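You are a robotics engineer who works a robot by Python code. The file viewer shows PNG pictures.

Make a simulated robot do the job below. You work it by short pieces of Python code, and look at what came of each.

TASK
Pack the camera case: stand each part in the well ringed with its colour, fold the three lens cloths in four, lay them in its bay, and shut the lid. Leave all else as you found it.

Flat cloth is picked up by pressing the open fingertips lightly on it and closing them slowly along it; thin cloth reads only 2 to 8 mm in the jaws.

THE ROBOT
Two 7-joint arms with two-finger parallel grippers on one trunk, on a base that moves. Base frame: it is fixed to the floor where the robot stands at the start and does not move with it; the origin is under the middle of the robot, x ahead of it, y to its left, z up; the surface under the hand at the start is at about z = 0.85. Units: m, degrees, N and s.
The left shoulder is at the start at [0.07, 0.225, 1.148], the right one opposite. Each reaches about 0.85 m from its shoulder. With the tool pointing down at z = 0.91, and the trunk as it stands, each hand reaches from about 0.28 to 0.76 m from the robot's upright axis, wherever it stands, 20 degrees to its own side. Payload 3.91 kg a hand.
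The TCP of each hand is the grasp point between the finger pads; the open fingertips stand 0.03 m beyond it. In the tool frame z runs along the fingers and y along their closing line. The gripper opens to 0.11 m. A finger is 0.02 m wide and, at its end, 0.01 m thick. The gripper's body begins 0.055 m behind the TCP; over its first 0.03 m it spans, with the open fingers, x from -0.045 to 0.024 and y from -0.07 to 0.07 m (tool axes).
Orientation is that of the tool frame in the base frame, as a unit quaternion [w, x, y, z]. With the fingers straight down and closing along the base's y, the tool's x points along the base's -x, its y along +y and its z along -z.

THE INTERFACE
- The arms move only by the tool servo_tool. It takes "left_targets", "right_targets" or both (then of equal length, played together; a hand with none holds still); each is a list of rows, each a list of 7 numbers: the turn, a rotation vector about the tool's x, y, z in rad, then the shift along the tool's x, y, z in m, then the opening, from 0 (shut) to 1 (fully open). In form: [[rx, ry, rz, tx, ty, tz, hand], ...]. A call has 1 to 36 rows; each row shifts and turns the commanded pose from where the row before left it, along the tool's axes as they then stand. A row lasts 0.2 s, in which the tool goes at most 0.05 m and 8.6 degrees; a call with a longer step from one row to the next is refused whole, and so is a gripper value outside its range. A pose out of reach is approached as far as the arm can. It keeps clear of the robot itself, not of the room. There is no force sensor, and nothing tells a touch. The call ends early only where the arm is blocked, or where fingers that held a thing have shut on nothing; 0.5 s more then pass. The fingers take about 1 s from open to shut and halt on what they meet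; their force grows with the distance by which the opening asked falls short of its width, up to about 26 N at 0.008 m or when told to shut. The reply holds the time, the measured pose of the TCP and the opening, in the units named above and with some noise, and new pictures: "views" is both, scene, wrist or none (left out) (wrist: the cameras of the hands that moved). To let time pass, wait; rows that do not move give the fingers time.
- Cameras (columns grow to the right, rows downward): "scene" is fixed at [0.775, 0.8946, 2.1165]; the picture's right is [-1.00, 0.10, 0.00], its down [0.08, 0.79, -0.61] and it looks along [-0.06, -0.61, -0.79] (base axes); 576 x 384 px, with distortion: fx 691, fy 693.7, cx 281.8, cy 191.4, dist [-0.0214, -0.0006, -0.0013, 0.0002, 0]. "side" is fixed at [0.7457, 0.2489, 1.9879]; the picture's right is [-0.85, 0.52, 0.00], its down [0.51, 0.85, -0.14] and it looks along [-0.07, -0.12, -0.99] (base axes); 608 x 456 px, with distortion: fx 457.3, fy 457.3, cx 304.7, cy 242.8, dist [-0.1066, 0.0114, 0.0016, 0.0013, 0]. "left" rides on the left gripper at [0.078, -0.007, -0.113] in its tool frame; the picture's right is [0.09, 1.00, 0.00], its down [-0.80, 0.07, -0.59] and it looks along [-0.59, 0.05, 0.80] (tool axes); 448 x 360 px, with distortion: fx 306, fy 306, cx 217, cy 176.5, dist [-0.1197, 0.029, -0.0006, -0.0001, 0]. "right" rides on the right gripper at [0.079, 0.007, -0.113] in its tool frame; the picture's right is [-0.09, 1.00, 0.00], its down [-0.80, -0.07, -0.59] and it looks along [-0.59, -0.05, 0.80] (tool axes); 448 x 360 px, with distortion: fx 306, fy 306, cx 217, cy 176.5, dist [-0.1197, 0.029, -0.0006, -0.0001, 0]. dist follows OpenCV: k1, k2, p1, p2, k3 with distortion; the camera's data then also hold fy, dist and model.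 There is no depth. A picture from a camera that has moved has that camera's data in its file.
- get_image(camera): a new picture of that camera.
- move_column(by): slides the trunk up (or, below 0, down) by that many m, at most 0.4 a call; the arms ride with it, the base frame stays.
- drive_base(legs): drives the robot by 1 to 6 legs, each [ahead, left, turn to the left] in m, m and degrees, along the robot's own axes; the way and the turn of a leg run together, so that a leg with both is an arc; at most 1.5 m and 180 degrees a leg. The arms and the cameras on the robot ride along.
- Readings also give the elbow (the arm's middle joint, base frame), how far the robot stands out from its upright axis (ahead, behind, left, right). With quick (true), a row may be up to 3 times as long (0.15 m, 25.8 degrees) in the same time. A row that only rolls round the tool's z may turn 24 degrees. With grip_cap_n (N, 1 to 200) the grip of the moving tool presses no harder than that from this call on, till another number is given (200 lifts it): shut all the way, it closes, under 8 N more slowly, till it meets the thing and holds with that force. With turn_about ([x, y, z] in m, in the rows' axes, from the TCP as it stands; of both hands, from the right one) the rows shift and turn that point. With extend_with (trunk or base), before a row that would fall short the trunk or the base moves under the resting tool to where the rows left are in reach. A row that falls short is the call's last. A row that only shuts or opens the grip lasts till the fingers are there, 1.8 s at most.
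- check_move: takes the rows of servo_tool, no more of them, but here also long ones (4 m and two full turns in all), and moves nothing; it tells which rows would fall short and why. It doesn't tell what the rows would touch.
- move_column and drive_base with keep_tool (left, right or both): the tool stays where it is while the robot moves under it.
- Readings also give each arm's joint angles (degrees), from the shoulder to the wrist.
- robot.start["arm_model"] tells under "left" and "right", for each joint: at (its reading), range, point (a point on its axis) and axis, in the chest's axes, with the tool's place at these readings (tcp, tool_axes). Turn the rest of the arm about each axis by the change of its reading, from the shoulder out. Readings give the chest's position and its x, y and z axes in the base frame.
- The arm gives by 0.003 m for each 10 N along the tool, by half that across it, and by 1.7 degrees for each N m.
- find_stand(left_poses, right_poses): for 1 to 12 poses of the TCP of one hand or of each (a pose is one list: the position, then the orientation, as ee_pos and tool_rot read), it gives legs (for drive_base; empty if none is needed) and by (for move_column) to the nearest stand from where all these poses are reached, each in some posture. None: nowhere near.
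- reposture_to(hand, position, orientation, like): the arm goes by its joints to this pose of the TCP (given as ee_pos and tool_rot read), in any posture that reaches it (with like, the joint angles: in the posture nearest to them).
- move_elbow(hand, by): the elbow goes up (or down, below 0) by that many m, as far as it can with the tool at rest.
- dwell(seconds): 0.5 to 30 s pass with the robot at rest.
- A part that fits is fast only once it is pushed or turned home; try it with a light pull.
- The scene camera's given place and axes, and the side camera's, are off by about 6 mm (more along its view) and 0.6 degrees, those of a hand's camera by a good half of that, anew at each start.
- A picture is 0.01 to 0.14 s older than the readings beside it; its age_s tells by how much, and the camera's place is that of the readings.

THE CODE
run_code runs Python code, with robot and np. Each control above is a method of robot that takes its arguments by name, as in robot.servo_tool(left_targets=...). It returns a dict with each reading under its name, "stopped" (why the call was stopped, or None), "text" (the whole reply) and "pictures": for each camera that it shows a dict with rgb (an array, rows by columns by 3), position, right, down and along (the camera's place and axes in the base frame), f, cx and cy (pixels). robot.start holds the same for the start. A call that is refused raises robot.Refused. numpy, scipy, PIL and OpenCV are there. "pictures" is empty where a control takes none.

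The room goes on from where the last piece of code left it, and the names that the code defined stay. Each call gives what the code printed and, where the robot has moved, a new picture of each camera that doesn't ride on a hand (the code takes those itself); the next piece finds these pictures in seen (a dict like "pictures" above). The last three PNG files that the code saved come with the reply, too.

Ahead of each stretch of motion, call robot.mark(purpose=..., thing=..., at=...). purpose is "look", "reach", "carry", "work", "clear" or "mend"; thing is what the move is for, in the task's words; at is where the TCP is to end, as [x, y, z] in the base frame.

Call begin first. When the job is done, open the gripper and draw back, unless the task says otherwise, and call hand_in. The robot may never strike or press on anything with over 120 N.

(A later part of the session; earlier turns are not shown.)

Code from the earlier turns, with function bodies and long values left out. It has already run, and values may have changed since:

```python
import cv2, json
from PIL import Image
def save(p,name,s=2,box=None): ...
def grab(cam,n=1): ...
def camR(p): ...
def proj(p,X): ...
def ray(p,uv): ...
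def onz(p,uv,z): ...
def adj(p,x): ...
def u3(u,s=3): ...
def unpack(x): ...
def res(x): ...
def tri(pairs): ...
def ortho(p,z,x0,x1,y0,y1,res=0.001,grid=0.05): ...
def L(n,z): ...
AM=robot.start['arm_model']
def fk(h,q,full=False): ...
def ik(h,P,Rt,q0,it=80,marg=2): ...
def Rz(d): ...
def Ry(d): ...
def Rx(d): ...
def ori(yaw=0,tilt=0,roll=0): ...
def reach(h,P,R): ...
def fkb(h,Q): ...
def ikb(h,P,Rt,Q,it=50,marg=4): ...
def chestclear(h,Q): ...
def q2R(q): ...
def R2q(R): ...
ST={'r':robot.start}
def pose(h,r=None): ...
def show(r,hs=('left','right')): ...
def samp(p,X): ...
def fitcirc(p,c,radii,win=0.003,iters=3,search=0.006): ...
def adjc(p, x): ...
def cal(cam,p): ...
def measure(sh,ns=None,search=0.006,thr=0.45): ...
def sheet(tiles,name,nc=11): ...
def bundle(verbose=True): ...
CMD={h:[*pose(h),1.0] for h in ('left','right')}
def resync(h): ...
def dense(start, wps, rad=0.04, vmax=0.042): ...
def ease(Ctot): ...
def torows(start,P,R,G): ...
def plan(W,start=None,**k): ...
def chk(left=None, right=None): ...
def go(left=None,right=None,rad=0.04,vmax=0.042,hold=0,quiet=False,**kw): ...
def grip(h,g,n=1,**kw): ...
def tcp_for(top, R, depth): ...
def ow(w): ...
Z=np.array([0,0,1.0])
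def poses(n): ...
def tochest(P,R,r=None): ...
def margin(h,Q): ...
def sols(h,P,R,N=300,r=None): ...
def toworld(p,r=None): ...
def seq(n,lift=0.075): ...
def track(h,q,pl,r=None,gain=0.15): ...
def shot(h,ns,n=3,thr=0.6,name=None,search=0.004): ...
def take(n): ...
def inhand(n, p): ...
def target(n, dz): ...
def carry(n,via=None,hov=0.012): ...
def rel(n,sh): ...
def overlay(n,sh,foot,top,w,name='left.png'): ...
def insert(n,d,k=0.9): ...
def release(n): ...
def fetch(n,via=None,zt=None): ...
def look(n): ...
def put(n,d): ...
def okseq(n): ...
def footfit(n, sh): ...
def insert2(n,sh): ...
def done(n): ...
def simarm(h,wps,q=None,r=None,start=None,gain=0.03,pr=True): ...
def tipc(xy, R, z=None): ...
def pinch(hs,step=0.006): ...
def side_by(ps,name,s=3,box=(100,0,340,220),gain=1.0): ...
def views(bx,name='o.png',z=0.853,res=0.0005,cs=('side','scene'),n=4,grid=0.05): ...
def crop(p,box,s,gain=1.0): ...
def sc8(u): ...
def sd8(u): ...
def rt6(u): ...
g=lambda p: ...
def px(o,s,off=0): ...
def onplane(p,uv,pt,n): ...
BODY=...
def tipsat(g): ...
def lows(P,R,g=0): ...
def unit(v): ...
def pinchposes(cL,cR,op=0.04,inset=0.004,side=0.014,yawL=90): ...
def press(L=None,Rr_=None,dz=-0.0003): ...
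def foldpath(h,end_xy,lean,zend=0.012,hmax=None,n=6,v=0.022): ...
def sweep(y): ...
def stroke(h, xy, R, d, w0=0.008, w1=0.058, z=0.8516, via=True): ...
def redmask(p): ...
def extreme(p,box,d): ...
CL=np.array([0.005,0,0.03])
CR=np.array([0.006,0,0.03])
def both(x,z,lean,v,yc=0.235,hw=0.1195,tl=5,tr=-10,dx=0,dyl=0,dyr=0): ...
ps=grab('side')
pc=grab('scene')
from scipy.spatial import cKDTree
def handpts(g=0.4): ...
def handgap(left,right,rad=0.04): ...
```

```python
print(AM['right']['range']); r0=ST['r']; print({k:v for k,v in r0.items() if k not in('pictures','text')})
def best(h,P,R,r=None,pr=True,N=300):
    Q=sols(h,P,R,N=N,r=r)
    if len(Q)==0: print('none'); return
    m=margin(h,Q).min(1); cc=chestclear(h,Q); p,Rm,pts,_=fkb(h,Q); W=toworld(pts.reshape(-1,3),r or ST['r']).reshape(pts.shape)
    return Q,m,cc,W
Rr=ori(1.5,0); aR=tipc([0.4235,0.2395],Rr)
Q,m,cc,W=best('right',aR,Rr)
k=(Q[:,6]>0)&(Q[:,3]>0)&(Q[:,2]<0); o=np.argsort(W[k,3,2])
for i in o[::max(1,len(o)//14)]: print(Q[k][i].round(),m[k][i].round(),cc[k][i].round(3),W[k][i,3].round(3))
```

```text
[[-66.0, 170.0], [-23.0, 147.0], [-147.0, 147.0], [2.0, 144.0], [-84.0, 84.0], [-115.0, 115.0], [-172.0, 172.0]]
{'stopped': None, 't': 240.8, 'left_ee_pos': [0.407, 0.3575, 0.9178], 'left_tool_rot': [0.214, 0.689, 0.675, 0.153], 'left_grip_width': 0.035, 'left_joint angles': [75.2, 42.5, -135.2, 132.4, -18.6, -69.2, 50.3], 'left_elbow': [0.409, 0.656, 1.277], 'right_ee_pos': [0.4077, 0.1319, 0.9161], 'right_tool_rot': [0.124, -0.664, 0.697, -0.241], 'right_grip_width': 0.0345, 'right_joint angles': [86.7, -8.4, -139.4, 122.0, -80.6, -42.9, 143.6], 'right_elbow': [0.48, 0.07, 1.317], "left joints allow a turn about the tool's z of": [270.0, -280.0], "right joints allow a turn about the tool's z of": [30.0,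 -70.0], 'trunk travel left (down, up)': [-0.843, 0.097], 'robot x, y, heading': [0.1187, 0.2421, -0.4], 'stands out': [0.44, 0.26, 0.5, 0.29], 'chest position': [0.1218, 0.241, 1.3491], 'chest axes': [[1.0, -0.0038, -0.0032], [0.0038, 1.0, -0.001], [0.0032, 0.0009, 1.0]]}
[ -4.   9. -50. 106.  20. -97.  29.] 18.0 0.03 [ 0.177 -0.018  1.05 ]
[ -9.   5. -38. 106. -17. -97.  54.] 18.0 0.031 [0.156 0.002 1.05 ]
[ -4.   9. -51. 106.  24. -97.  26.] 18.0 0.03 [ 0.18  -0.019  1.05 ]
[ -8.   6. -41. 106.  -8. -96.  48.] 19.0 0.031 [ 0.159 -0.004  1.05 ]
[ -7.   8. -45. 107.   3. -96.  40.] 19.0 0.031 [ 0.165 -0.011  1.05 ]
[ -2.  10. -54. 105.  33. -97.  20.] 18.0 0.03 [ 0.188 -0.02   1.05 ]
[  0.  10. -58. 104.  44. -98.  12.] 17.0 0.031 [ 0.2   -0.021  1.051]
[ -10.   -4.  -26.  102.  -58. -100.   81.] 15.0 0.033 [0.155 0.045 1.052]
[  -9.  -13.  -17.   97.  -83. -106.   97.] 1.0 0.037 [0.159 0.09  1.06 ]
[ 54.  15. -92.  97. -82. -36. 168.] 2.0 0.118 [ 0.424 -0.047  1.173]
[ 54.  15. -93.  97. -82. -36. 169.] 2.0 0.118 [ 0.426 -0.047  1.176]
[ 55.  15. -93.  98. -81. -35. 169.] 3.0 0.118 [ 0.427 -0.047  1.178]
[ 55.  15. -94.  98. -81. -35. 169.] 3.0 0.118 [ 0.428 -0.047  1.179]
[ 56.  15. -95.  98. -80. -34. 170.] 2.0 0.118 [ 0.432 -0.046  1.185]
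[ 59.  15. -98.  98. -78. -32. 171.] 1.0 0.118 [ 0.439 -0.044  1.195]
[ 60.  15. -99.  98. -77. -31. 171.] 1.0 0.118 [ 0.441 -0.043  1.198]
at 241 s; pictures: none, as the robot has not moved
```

```python
def mkr(x,y,hd,z=1.3491):
    r=dict(ST['r']); R=Rz(hd); r['chest position']=list(np.array([x,y,z])+R@np.array([0.003,-0.001,0])); r['chest axes']=R.T.tolist(); return r
def startat(r):
    out={}
    for h in ('left','right'):
        Pc,Rc=tochest(CMD[h][0],CMD[h][1],ST['r']); A=np.array(r['chest axes']).T
        out[h]=[np.array(r['chest position'])+A@Pc,A@Rc,CMD[h][2]]
    return out
def pair(c,ang,lean,hw,tl,tr,v=None,gr=None):
    # c: midpoint of the tips; ang: direction from the right hand's tip to the left hand's; lean: fingers point to ang-90
    c=np.array(c,float); A=Rz(ang-90); Rl=A@Ry(-lean)@ori(-90,tl); Rr=A@Ry(-lean)@ori(90,tr); e=A@np.array([0,1,0.])
    t=(() if v is None else (v,))
    return (c+e*hw-Rl[:,2]*0.03,Rl,gr)+t,(c-e*hw-Rr[:,2]*0.03,Rr,gr)+t
def seq2(c0=(0.477,0.241),a0=1.5,hw=0.053,tl=10,tr=0):
    S=[pair([*c0,0.88],a0,0,hw,tl,tr),pair([*c0,0.851],a0,0,hw,tl,tr),pair([*c0,0.97],a0+10,0,hw,tl,tr),pair([0.6,0.215,1.045],60,5,hw,tl,tr),pair([0.78,0.195,1.045],90,15,hw,tl,tr),pair([0.85,0.19,1.0],90,18,hw,tl,tr),pair([0.85,0.19,0.955],90,18,hw,tl,tr),pair([0.755,0.19,0.862],90,12,hw,tl,tr),pair([0.725,0.19,0.868],90,12,hw,tl,tr)]
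    return [s[0] for s in S],[s[1] for s in S]
import time
t0=time.time()
for st in [(0.17,0.24,0,1.349),(0.17,0.30,0,1.349),(0.17,0.30,-10,1.349),(0.17,0.27,-10,1.349),(0.17,0.30,-10,1.30),(0.17,0.30,-10,1.40)]:
    r=mkr(*st); S0=startat(r); wl,wr=seq2(); print(st)
    for h,w in (('left',wl),('right',wr)): o,W=simarm(h,w,r=r,start=S0)
    if time.time()-t0>40: break
```

```text
(0.17, 0.24, 0, 1.349)
left err 0.0 margin [ 74.  26.  15.  12.  14.  49. 116.] elbow y 0.46 0.659 wrist y 0.243 chest 0.018 end [  76.   13. -108.   69.  -50.  -10.   53.] elbow [0.5251 0.5135 1.2711]
right err 0.0411 margin [69. 16.  9. 22.  1. 74.  1.] elbow y -0.097 0.064 wrist y 0.13 chest 0.01 end [  82.   19. -117.   75.  -53.  -10.   57.] elbow [ 0.5257 -0.0671  1.3015]
(0.17, 0.3, 0, 1.349)
left err 0.0 margin [ 79.  13.  16.  13.   9.  49. 116.] elbow y 0.452 0.719 wrist y 0.243 chest 0.018 end [  73.    4. -103.   59.  -54.  -12.   53.] elbow [0.5252 0.5213 1.2562]
right err 0.0257 margin [70. 16.  9. 14.  1. 74.  1.] elbow y -0.091 0.122 wrist y 0.128 chest 0.01 end [  81.   28. -115.   78.  -53.  -11.   50.] elbow [ 0.5076 -0.0551  1.2999]
(0.17, 0.3, -10, 1.349)
left err 0.0 margin [ 76.  33.  16.  12.  13.  49. 108.] elbow y 0.492 0.665 wrist y 0.245 chest 0.019 end [  75.   19. -106.   73.  -51.  -14.   61.] elbow [0.5656 0.5354 1.2706]
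right err 0.0106 margin [70. 16.  9. 22.  1. 74.  1.] elbow y -0.082 0.062 wrist y 0.132 chest 0.011 end [  81.   12. -116.   66.  -53.   -6.   47.] elbow [ 0.4791 -0.0313  1.295 ]
(0.17, 0.27, -10, 1.349)
left err 0.0 margin [ 73.  38.  15.  12.  15.  50. 108.] elbow y 0.485 0.636 wrist y 0.245 chest 0.019 end [  77.   24. -109.   78.  -49.  -13.   61.] elbow [0.5643 0.5302 1.2793]
right err 0.018 margin [69. 15.  9. 23.  1. 74.  1.] elbow y -0.085 0.038 wrist y 0.133 chest 0.01 end [  81.    7. -118.   64.  -53.   -5.   50.] elbow [ 0.486  -0.0381  1.2956]
(0.17, 0.3, -10, 1.3)
left err 0.0 margin [ 71.  37.  17.  12.   7.  49. 106.] elbow y 0.508 0.67 wrist y 0.245 chest 0.017 end [  80.   21. -105.   79.  -56.  -12.   65.] elbow [0.5705 0.5464 1.2488]
right err 0.0269 margin [62. 16. 10. 17.  1. 74.  1.] elbow y -0.081 0.062 wrist y 0.135 chest 0.01 end [  89.   14. -118.   73.  -55.   -3.   52.] elbow [ 0.4806 -0.0407  1.285 ]
(0.17, 0.3, -10, 1.4)
left err 0.0 margin [ 80.  29.  15.  13.  18.  50. 110.] elbow y 0.472 0.662 wrist y 0.244 chest 0.02 end [  69.   15. -108.   65.  -46.  -13.   57.] elbow [0.5573 0.5195 1.2929]
right err 0.0 margin [71. 15.  9. 23.  5. 74.  1.] elbow y -0.072 0.068 wrist y 0.135 chest 0.011 end [  77.    7. -123.   58.  -46.   -3.   47.] elbow [ 0.4805 -0.007   1.3218]
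at 241 s; pictures: none, as the robot has not moved
```

```python
t0=time.time()
for st in [(0.16,0.30,-15,1.349),(0.16,0.30,-20,1.349),(0.16,0.32,-20,1.39),(0.16,0.33,-25,1.349),(0.18,0.33,-20,1.349),(0.16,0.30,-15,1.40),(0.16,0.27,-20,1.349)]:
    r=mkr(*st); S0=startat(r); wl,wr=seq2(); print(st)
    for h,w in (('left',wl),('right',wr)):
        o,W=simarm(h,w,r=r,start=S0,pr=False); m=margin(h,o[:,:7]); print('  ',h,'err',o[:,7].max().round(4),m[6:].min(0).round(),'j7 max',o[:,6].max().round(),'elbow y min',W[:,3,1].min().round(3),'min j4',o[:,3].min().round())
    if time.time()-t0>60: break
```

```text
(0.16, 0.3, -15, 1.349)
   left err 0.0 [ 73.  39.  27.  28.  15.  92. 106.] j7 max 66.0 elbow y min 0.487 min j4 59.0
   right err 0.0005 [70.  1.  1. 10.  2. 79.  1.] j7 max 171.0 elbow y min -0.073 min j4 12.0
(0.16, 0.3, -20, 1.349)
   left err 0.0 [ 71.  46.  25.  27.  16.  93. 103.] j7 max 69.0 elbow y min 0.483 min j4 67.0
   right err 0.0201 [67.  1.  1. 22.  6. 79.  3.] j7 max 169.0 elbow y min -0.062 min j4 24.0
(0.16, 0.32, -20, 1.39)
   left err 0.0 [ 76.  39.  23.  32.  20.  93. 104.] j7 max 68.0 elbow y min 0.471 min j4 59.0
   right err 0.0693 [71.  1.  1. 12. 10. 81. 10.] j7 max 162.0 elbow y min -0.054 min j4 14.0
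(0.16, 0.33, -25, 1.349)
   left err 0.0 [ 71.  47.  26.  29.  15.  96. 100.] j7 max 72.0 elbow y min 0.481 min j4 69.0
   right err 0.037 [66.  1.  1. 25.  7. 79.  9.] j7 max 163.0 elbow y min -0.05 min j4 27.0
(0.18, 0.33, -20, 1.349)
   left err 0.0 [74. 41. 29. 28. 13. 91. 99.] j7 max 73.0 elbow y min 0.491 min j4 68.0
   right err 0.0001 [66.  1.  4. 15.  7. 82.  3.] j7 max 169.0 elbow y min -0.062 min j4 17.0
(0.16, 0.3, -15, 1.4)
   left err 0.0 [ 78.  35.  22.  33.  21.  91. 108.] j7 max 64.0 elbow y min 0.467 min j4 53.0
   right err 0.016 [72.  1.  1.  1. 10. 79.  6.] j7 max 166.0 elbow y min -0.063 min j4 3.0
(0.16, 0.27, -20, 1.349)
   left err 0.0 [ 67.  50.  21.  25.  18.  93. 104.] j7 max 68.0 elbow y min 0.475 min j4 71.0
   right err 0.0297 [68.  1.  1. 28.  4. 81.  1.] j7 max 171.0 elbow y min -0.068 min j4 30.0
at 241 s; pictures: none, as the robot has not moved
```

```python
def fam(h,Ps,Rs,rs,seeds):
    # best joint margin in the elbow-out family for many (pose, stand) pairs
    n=len(seeds); A=[tochest(P,R,r) for P,R,r in zip(Ps,Rs,rs)]
    Pc=np.repeat([a[0] for a in A],n,0); Rc=np.repeat([a[1] for a in A],n,0); Q0=np.tile(seeds,(len(A),1))
    Q,e=ikb(h,Pc,Rc,Q0,40,marg=1); m=margin(h,Q).min(1); m[e>1e-3]=-1
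    return m.reshape(-1,n).max(1)
sd=lambda j7:np.array([[55,15,-95,95,-70,-35,j7],[70,15,-110,90,-55,-20,j7],[80,20,-120,80,-45,-15,j7],[65,25,-100,70,-60,-10,j7],[90,20,-130,90,-35,-20,j7]],float)
stands=[(x,y,hd,z) for x in (0.14,0.17,0.2) for y in (0.26,0.30,0.34,0.38) for hd in (-5,-10,-15,-20) for z in (1.349,1.40,1.44)]
rs=[mkr(*s) for s in stands]; wl,wr=seq2()
t0=time.time(); res=[]
for h,w,j7 in (('right',wr[1],150),('right',wr[6],50),('left',wl[1],0),('left',wl[6],60)):
    res.append(fam(h,[w[0]]*len(rs),[w[1]]*len(rs),rs,sd(j7)))
res=np.array(res).T; print(time.time()-t0)
for i in np.argsort(-res.min(1))[:14]: print(stands[i],res[i].round())
```

```text
0.7434470653533936
(0.2, 0.34, -10, 1.44) [25. 28. 23. 27.]
(0.2, 0.38, -15, 1.4) [22. 24. 23. 30.]
(0.2, 0.3, -10, 1.44) [21. 23. 27. 34.]
(0.2, 0.3, -5, 1.44) [19. 33. 24. 25.]
(0.2, 0.38, -10, 1.4) [20. 33. 18. 21.]
(0.2, 0.38, -15, 1.44) [28. 17. 22. 28.]
(0.17, 0.34, -10, 1.4) [16. 19. 23. 23.]
(0.2, 0.34, -5, 1.4) [16. 32. 20. 20.]
(0.2, 0.34, -15, 1.4) [16. 20. 28. 33.]
(0.2, 0.34, -10, 1.4) [16. 31. 24. 29.]
(0.2, 0.26, -10, 1.44) [18. 16. 29. 39.]
(0.2, 0.38, -10, 1.44) [28. 32. 17. 15.]
(0.2, 0.26, -5, 1.44) [15. 28. 27. 33.]
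(0.17, 0.26, -5, 1.44) [18. 14. 27. 25.]
at 241 s; pictures: none, as the robot has not moved
```

```python
for st in [(0.19,0.32,-8,1.43),(0.19,0.30,-6,1.435)]:
    r=mkr(*st); S0=startat(r); wl,wr=seq2(); print(st,S0['left'][0],S0['right'][0])
    for h,w in (('left',wl),('right',wr)):
        o,W=simarm(h,w,r=r,start=S0,pr=False); m=margin(h,o[:,:7]); print('  ',h,'err',o[:,7].max().round(4),m[6:].min(0).round(),'j7 max',o[:,6].max().round(),'elbow y',W[:,3,1].min().round(3),W[:,3,1].max().round(3),'min j4',o[:,3].min().round(),'chest',chestclear(h,o[:,:7]).round(3)[::3])
```

```text
(0.19, 0.32, -8, 1.43) [0.4924 0.3953 1.0002] [0.4626 0.1707 0.9984]
   left err 0.0 [ 85.  22.  23.  35.  19.  86. 110.] j7 max 62.0 elbow y 0.47 0.692 min j4 41.0 chest [0.02  0.067 0.121 0.175 0.185 0.19  0.193 0.204 0.216 0.232 0.249 0.268 0.279 0.268 0.25  0.23 ]
   right err 0.0 [73. 26. 17. 24. 14. 82.  3.] j7 max 169.0 elbow y -0.069 0.094 min j4 42.0 chest [0.01  0.036 0.061 0.082 0.104 0.069 0.063 0.093 0.144 0.193 0.222 0.243 0.264 0.283 0.287 0.275 0.26  0.247]
(0.19, 0.3, -6, 1.435) [0.4896 0.3858 1.0052] [0.4677 0.1603 1.0034]
   left err 0.0 [ 85.  22.  21.  34.  20.  85. 112.] j7 max 60.0 elbow y 0.465 0.683 min j4 41.0 chest [0.02  0.066 0.119 0.173 0.184 0.188 0.191 0.203 0.215 0.231 0.248 0.266 0.278 0.267 0.249 0.229]
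   right err 0.0 [75. 26. 18. 25. 12. 82.  1.] j7 max 171.0 elbow y -0.077 0.086 min j4 43.0 chest [0.01  0.034 0.059 0.081 0.103 0.07  0.058 0.089 0.135 0.188 0.22  0.241 0.262 0.281 0.285 0.273 0.258 0.243]
at 241 s; pictures: none, as the robot has not moved
```

```python
def driveto(x,y,hd,**kw):
    x0,y0,h0=ST['r']['robot x, y, heading']; d=Rz(-(h0+hd)/2)@np.array([x-x0,y-y0,0]); t=np.radians(hd-h0); k=1 if abs(t)<1e-3 else t/2/np.sin(t/2)
    r=robot.drive_base(legs=[[float(d[0]*k),float(d[1]*k),float(hd-h0)]],**kw); ST['r']=r
    print('base',r['robot x, y, heading'],r['stopped'],'t',r['t']); resync('left'); resync('right'); return r
def column(by,**kw):
    r=robot.move_column(by=by,**kw); ST['r']=r; resync('left'); resync('right'); print('chest',r['chest position'],r['stopped'],r['trunk travel left (down, up)']); return r
robot.mark(purpose='reach',thing='red lens cloth',at=[0.4235,0.24,0.88])
column(0.085); driveto(0.19,0.32,-8)
Rl=ori(181.5,10); Rr=ori(1.5,0)
aL=tipc([0.531,0.2425],Rl); aR=tipc([0.4235,0.2395],Rr)
wl=[([0.535,0.33,0.96],Ry(-8)@ori(-145,6),ow(0.04)),(aL+Z*0.025,Rl,None)]
wr=[([0.435,0.19,0.95],Ry(-8)@ori(30,-3),ow(0.04)),(aR+Z*0.025,Rr,None)]
print(handgap(wl,wr)); chk(wl+[(aL,Rl,None)],wr+[(aR,Rr,None)])
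```

```text
chest [0.1224, 0.2409, 1.4333] None [-0.928, 0.012]
base [0.1889, 0.317, -7.6] None t 244.1
[0.108 0.101 0.094 0.088 0.082 0.076 0.069 0.061 0.053 0.043 0.035 0.032 0.032 0.033]
check: every row is in reach
at 244 s; pictures: scene, side
```

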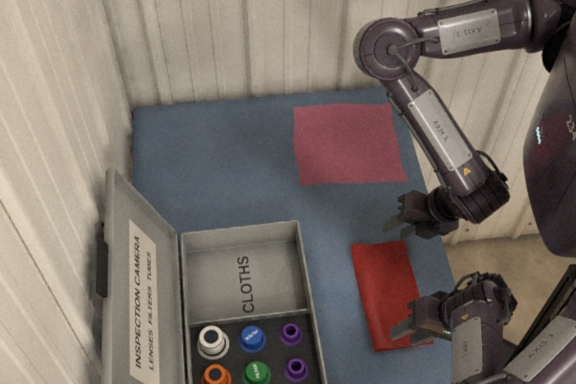

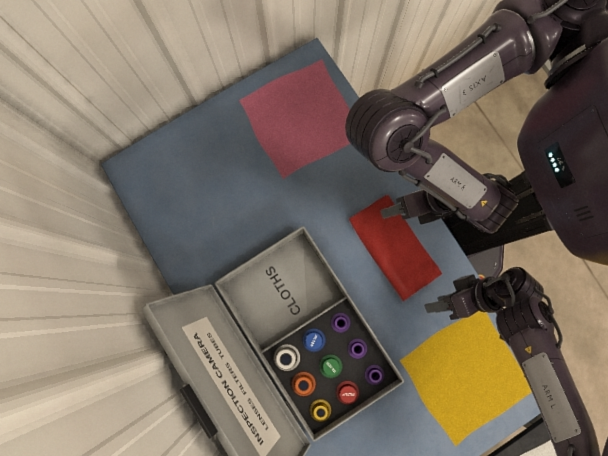

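```python
go(left=wl,right=wr)
pl_,pr_=cal('left',grab('left',3)),cal('right',grab('right',3))
Image.fromarray(np.hstack([cv2.resize(g(p),None,fx=1.6,fy=1.6,interpolation=cv2.INTER_CUBIC) for p in (pl_,pr_)])).save('a.png')
bx=(0.39,0.58,0.10,0.38)
Image.fromarray(np.hstack([ortho(dict(p,rgb=g(p)),0.852,*bx,0.0004,0.02) for p in (pl_,pr_)])).save('o.png')
```

```text
left n=14 t=248.1 at [0.5359 0.241  0.9071] err mm [-0.3 -1.6  0.6] deg [ 0.2 -0.   0.2] w 0.0409 q [70.9, 0.8, -119.4, 74.9, -57.7, -1.5, -4.6]
 right n=14 t=248.1 at [0.4228 0.2381 0.9054] err mm [-0.7 -1.4  0.2] deg [-0.1 -0.1 -0. ] w 0.0405 q [58.5, 20.3, -114.6, 104.5, -61.6, -37.5, 162.0]
at 248 s; pictures: scene, side, a.png, o.png
```

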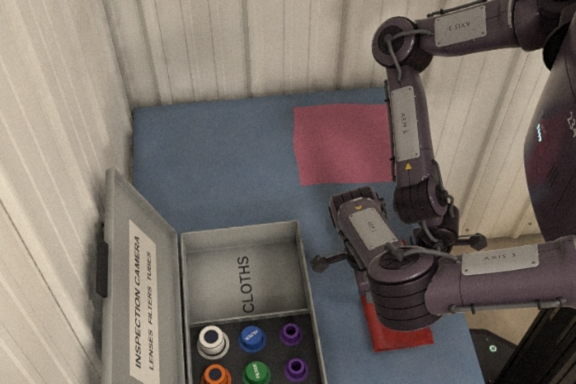

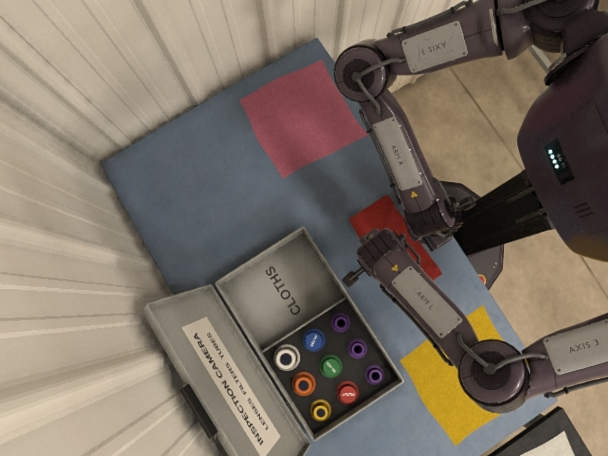

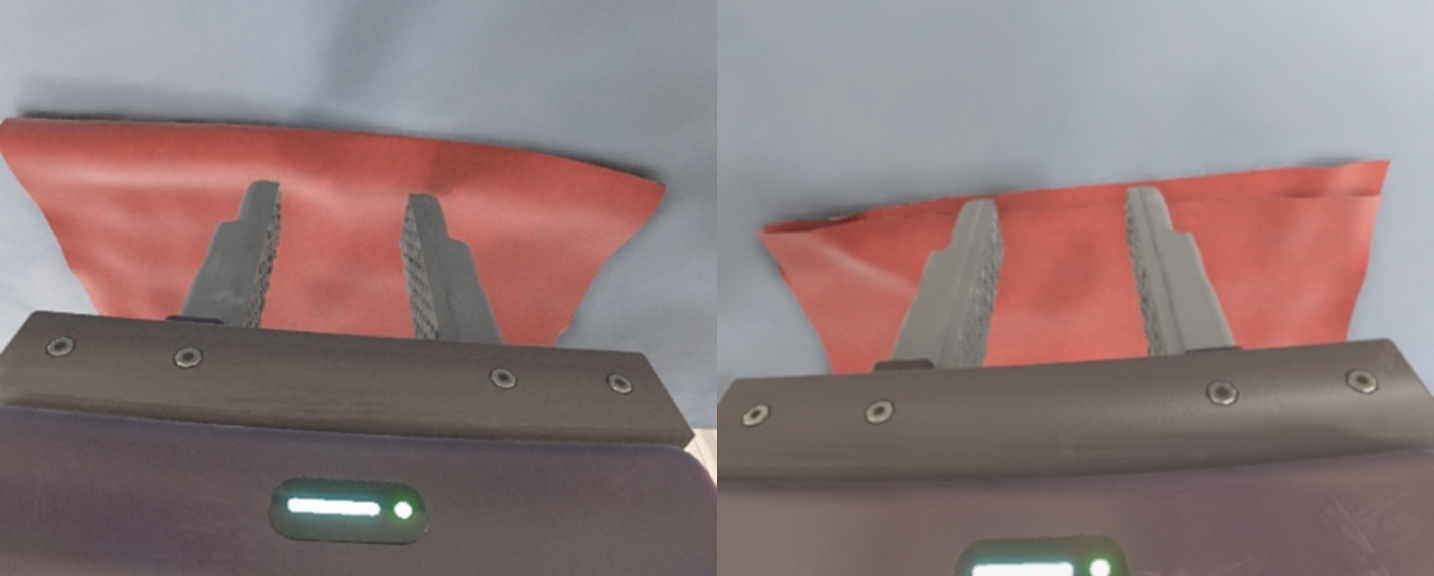

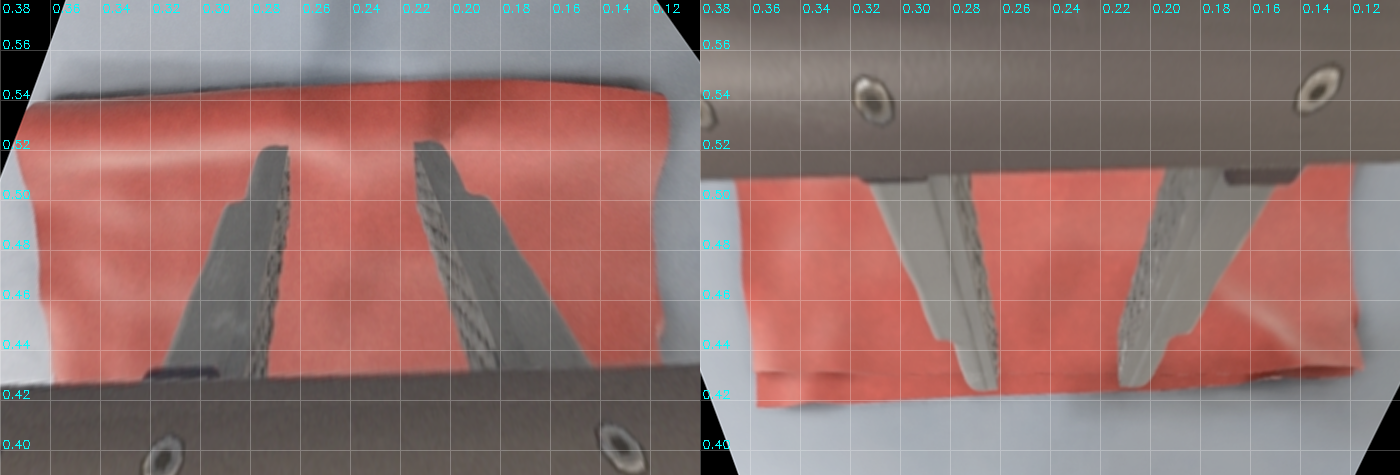

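```python
def bias(h): return CMD[h][0]-pose(h)[0]
bl,br=bias('left')*[1,1,0],bias('right')*[1,1,0]
aL=tipc([0.531,0.2412],Rl)+bl; aR=tipc([0.4207,0.2372],Rr)+br
robot.mark(purpose='reach',thing='red lens cloth',at=[float(v) for v in aR])
press(aL+Z*0.0007,aR)
p0=[grab(h,1) for h in ('left','right')]
pinch(['left','right'],step=0.005)
p1=[grab(h,2) for h in ('left','right')]
Image.fromarray(np.vstack([np.hstack([cv2.resize(g(p)[:250],None,fx=1.6,fy=1.6,interpolation=cv2.INTER_CUBIC) for p in pp]) for pp in (p0,p1)])).save('a.png')
```

```text
left n=5 t=249.8 at [0.5353 0.2416 0.8828] err mm [-1.2 -1.4  0.9] deg [ 0.2 -0.2  0.2] w 0.0398 q [68.0, -0.8, -121.2, 70.4, -55.5, -1.7, -6.6]
 right n=5 t=249.8 at [0.4211 0.2371 0.8815] err mm [-0.3 -1.5  1.6] deg [-0.3 -0.2  0.1] w 0.0398 q [53.8, 21.0, -113.1, 100.2, -58.6, -39.8, 155.8]
 pinch left w 0.0018 err [-0.7 -0.7  0.9] t 253.6 None
 pinch right w 0.0 err [-0.2 -2.   1.7] t 253.6 None
at 254 s; pictures: scene, side, a.png
```

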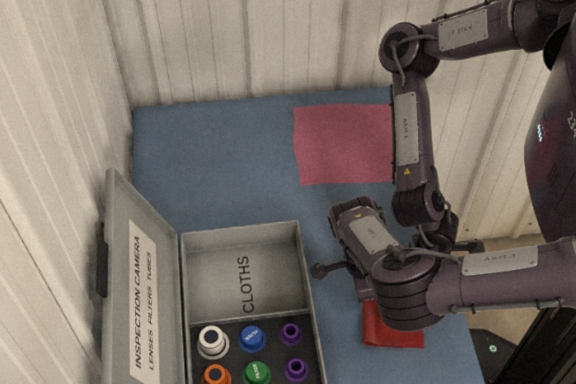

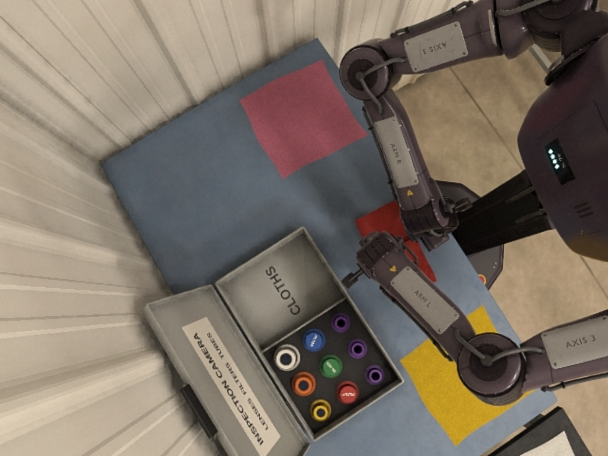

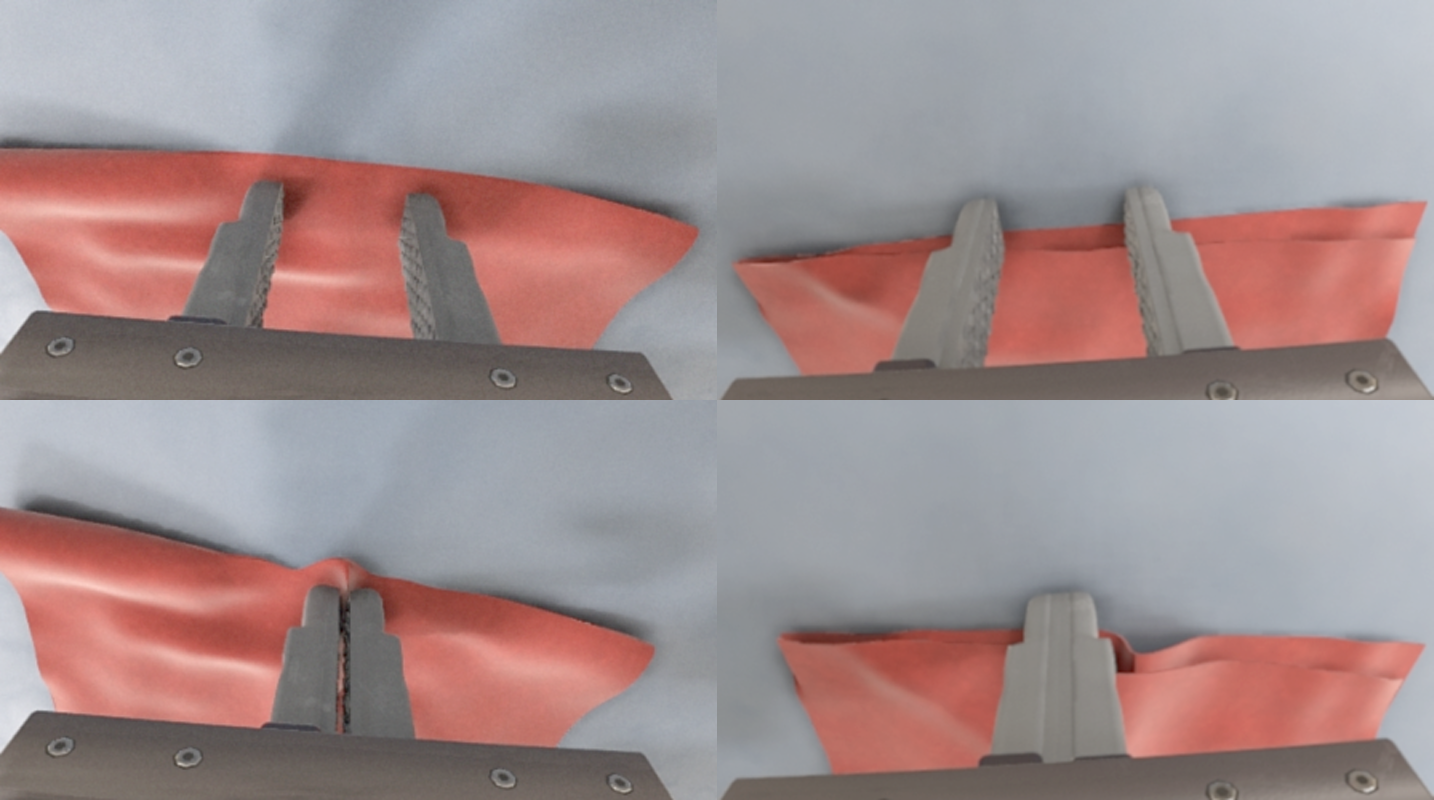

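```python
pl_,pr_=cal('left',grab('left',4)),cal('right',grab('right',4))
bx=(0.39,0.58,0.10,0.38)
Image.fromarray(np.hstack([ortho(dict(p,rgb=g(p)),0.852,*bx,0.0004,0.02) for p in (pl_,pr_)])).save('o.png')
Image.fromarray(np.hstack([crop(dict(rgb=g(pl_)),(140,70,300,210),5),crop(dict(rgb=g(pr_)),(170,70,330,210),5)])).save('a.png')
S=views((0.36,0.62,0.08,0.40),'b.png',res=0.0005)
```

```text
at 254 s; pictures: o.png, a.png, b.png
```

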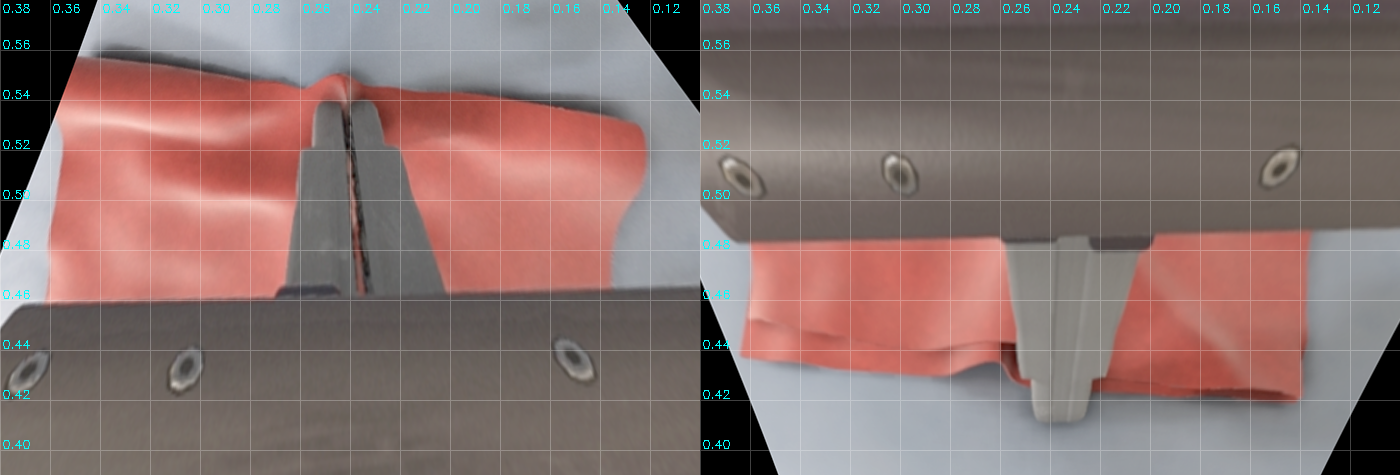

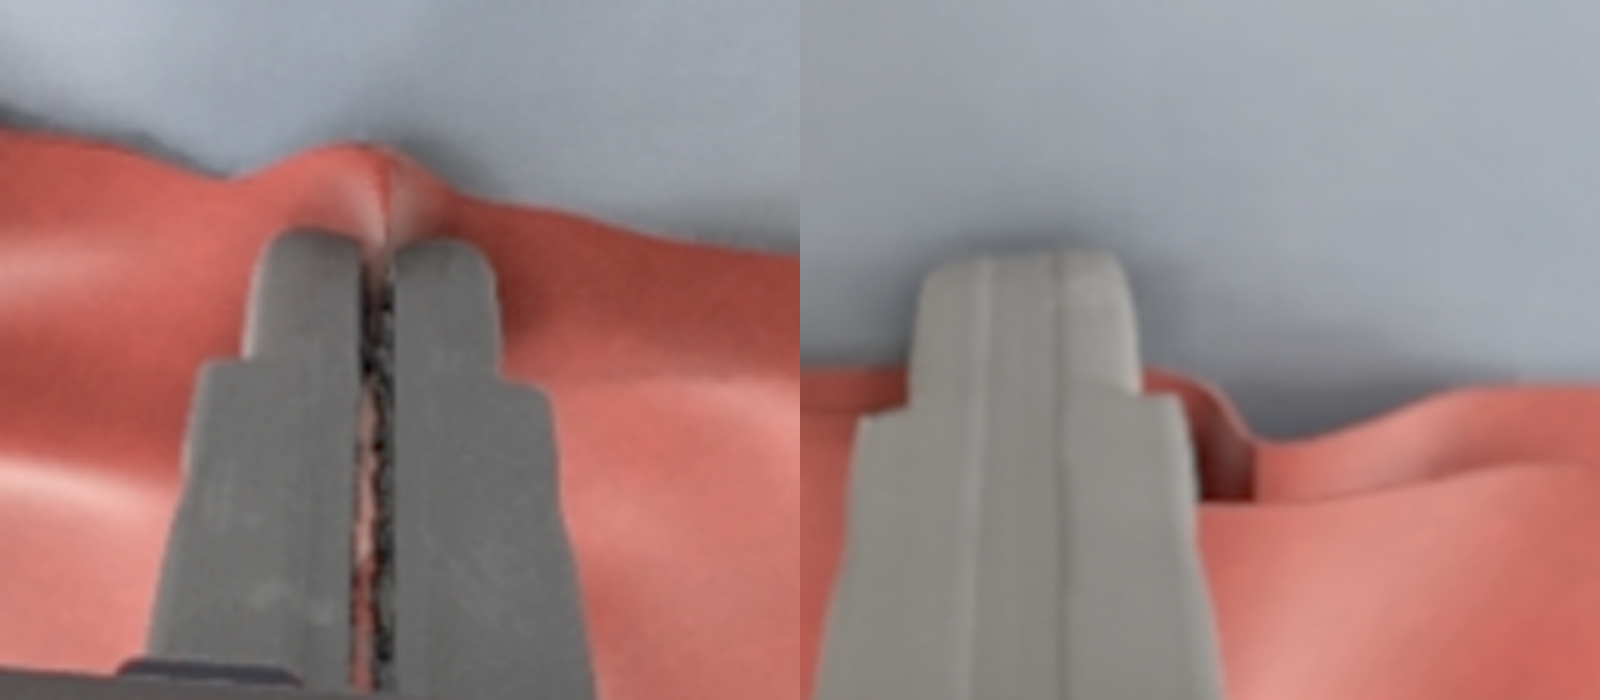

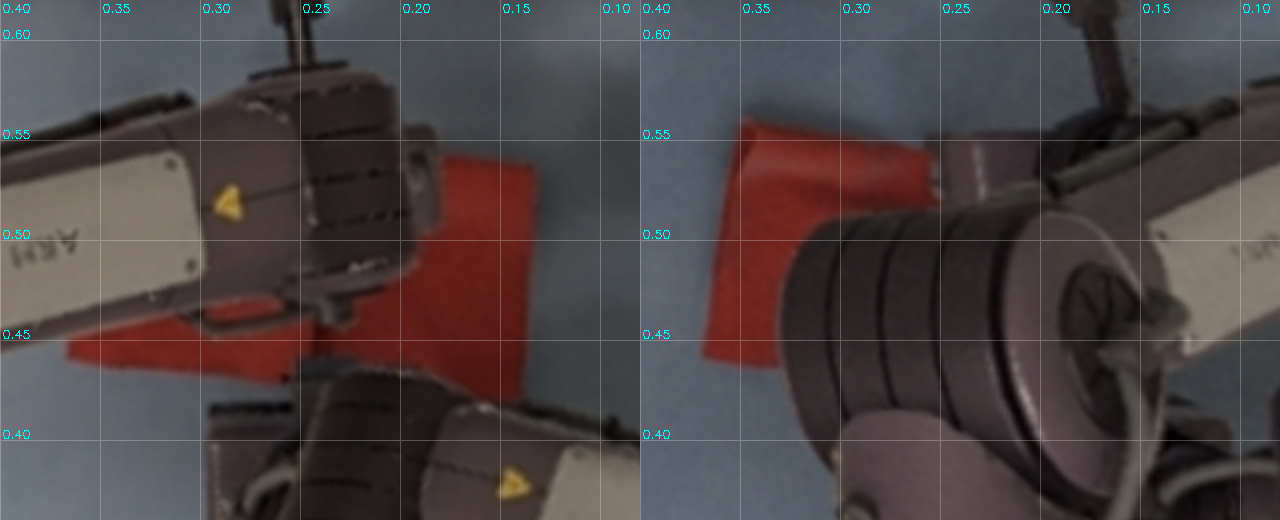

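```python
Rr=ori(-4,0)
aR=tipc([0.436,0.2535],Rr)+br
robot.mark(purpose='mend',thing='red lens cloth',at=[float(v) for v in aR])
w=[(CMD['right'][0]+[-0.002,0,0.02],None,ow(0.004),0.012),(aR+Z*0.026,Rr,ow(0.046),0.01)]
chk(right=w); print(handgap([(None,None,None)]*2,w))
go(right=w,rad=0.006,hold=1)
pl_,pr_=cal('left',grab('left',4)),cal('right',grab('right',4))
Image.fromarray(np.hstack([ortho(dict(p,rgb=g(p)),0.852,*bx,0.0004,0.02) for p in (pl_,pr_)])).save('o.png')
Image.fromarray(crop(dict(rgb=g(pr_)),(0,60,448,240),3)).save('a.png')
```

```text
check: every row is in reach
[0.035 0.036 0.03  0.021 0.018]
 right n=6 t=255.0 at [0.4359 0.2537 0.9068] err mm [-0.8 -1.2  0.6] deg [ 0.1 -0.   0.1] w 0.046 q [54.2, 19.3, -107.9, 101.0, -65.8, -38.9, 164.8]
at 255 s; pictures: scene, side, o.png, a.png
```

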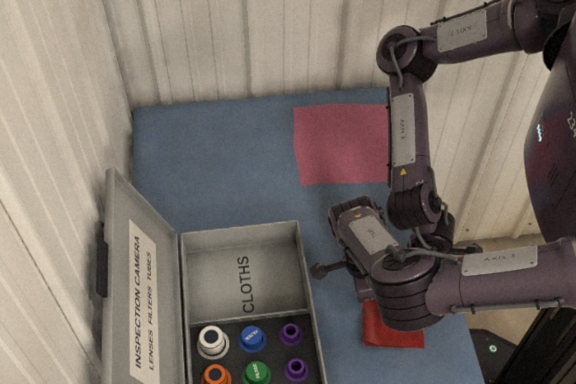

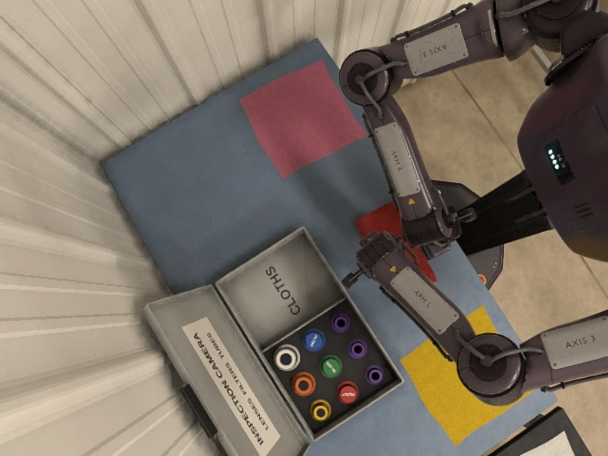

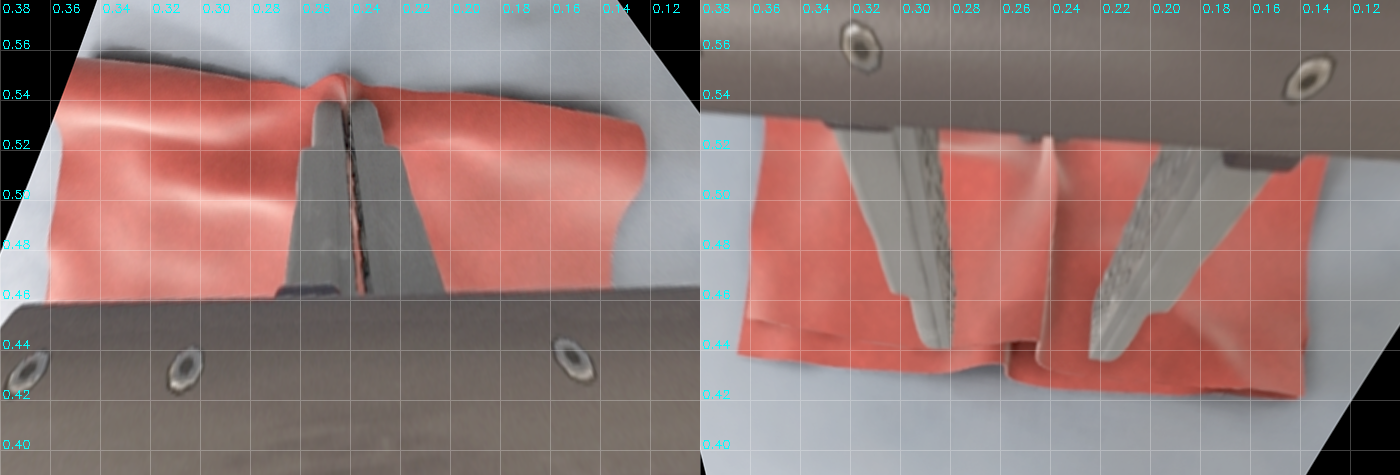

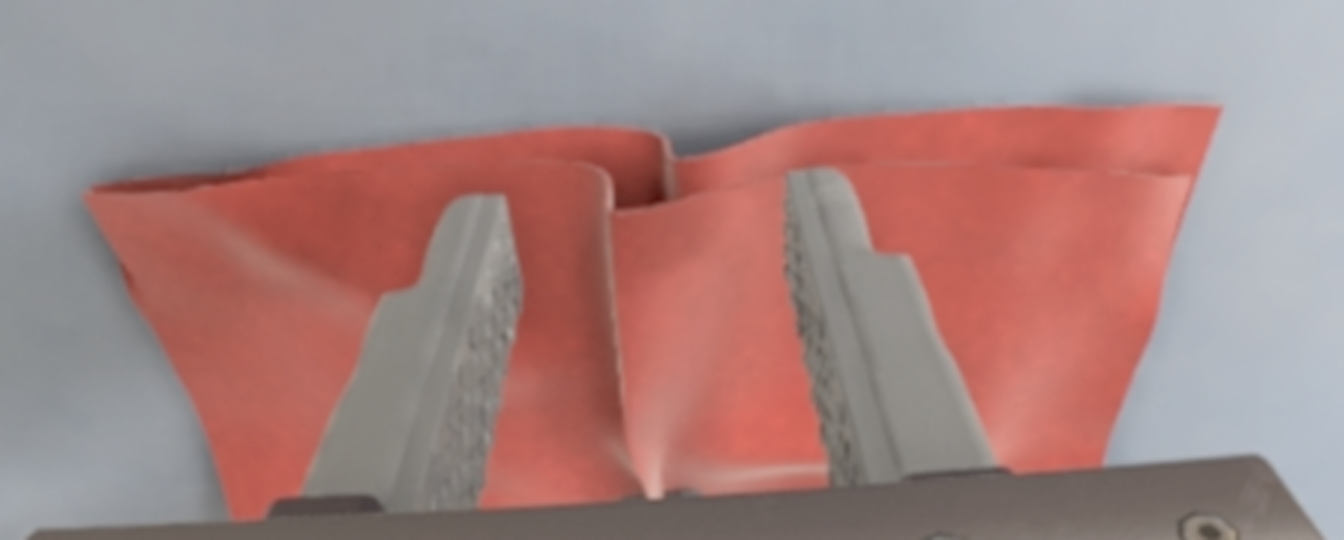

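```python
aR=tipc([0.4355,0.2535],Rr)+bias('right')*[1,1,0]
go(right=[(aR+Z*0.006,None,ow(0.042),0.012),(aR+Z*0.0005,None,None,0.004)],rad=0.002)
p0=grab('right',2)
pinch('right',step=0.005)
p1=grab('right',3)
Image.fromarray(np.vstack([crop(dict(rgb=g(p)),(0,60,448,220),3) for p in (p0,p1)])).save('a.png')
```

```text
right n=5 t=256.3 at [0.4356 0.253  0.8819] err mm [-0.7 -1.7  1.2] deg [0.1 0.1 0.2] w 0.04 q [53.2, 18.5, -110.3, 97.1, -60.7, -38.5, 160.8]
 pinch right w 0.0021 err [-0.5 -1.4  1.7] t 260.3 None
at 260 s; pictures: scene, side, a.png
```

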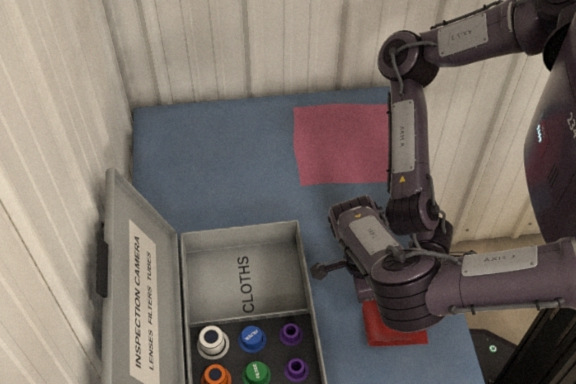

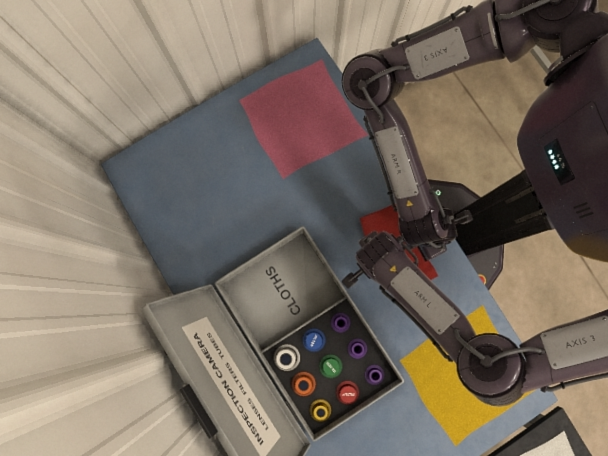

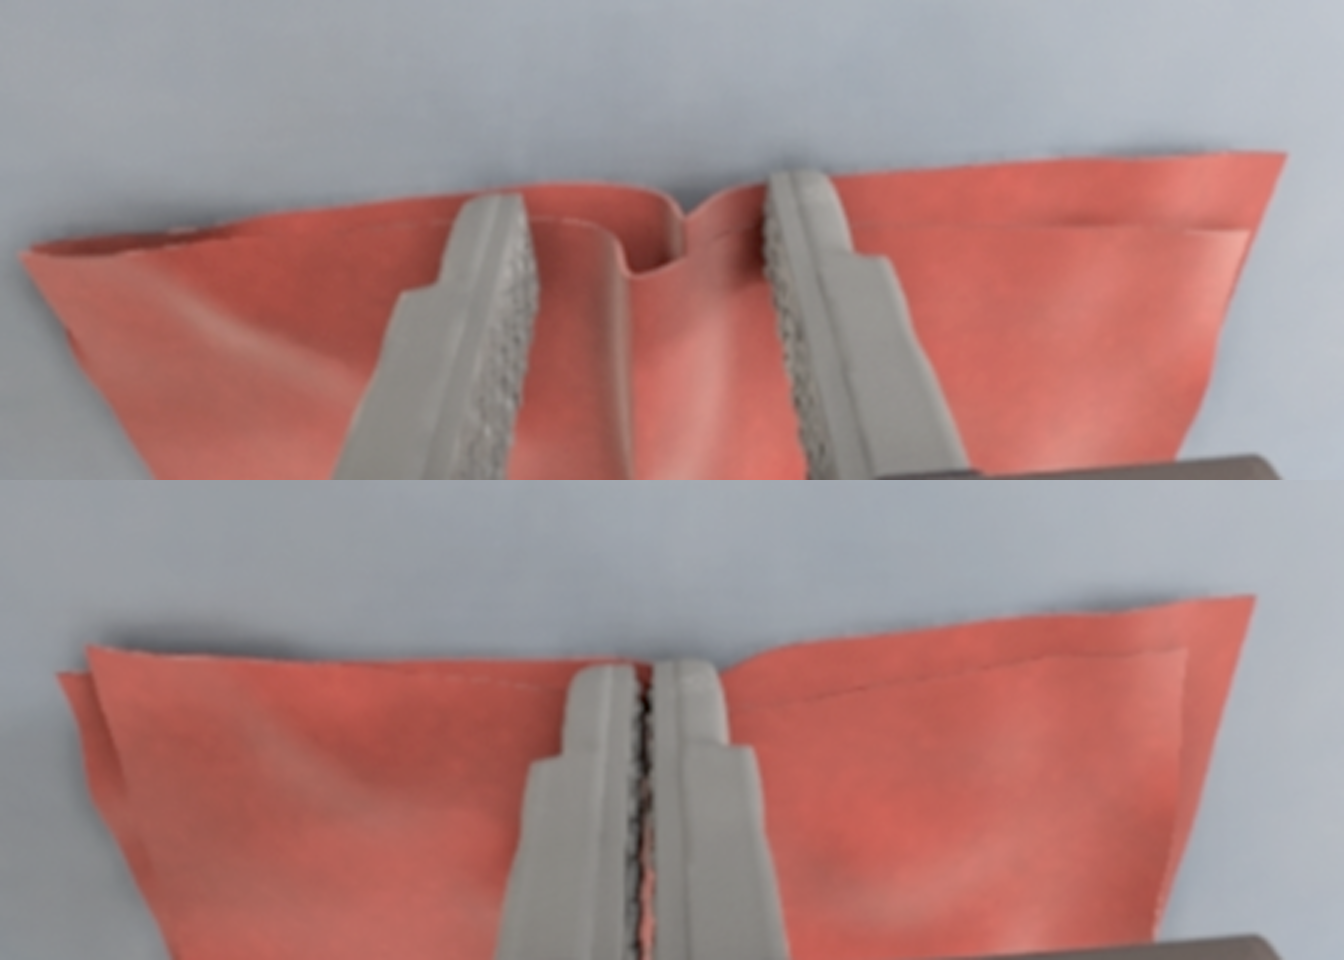

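```python
pl_,pr_=cal('left',grab('left',4)),cal('right',grab('right',6))
Image.fromarray(np.hstack([ortho(dict(p,rgb=g(p)),0.852,*bx,0.0004,0.02) for p in (pl_,pr_)])).save('o.png')
def enh(p,box,s):
    im=p['rgb'][box[1]:box[3],box[0]:box[2]].astype(float); im=cv2.resize(im,None,fx=s,fy=s,interpolation=cv2.INTER_CUBIC)
    im=im+1.0*(im-cv2.GaussianBlur(im,(0,0),2.0*s)); return np.clip(im*1.25,0,255).astype(np.uint8)
Image.fromarray(enh(pr_,(150,90,300,180),9)).save('a.png')
S=views((0.36,0.62,0.08,0.40),'b.png',res=0.0005)
```

```text
at 260 s; pictures: o.png, a.png, b.png
```

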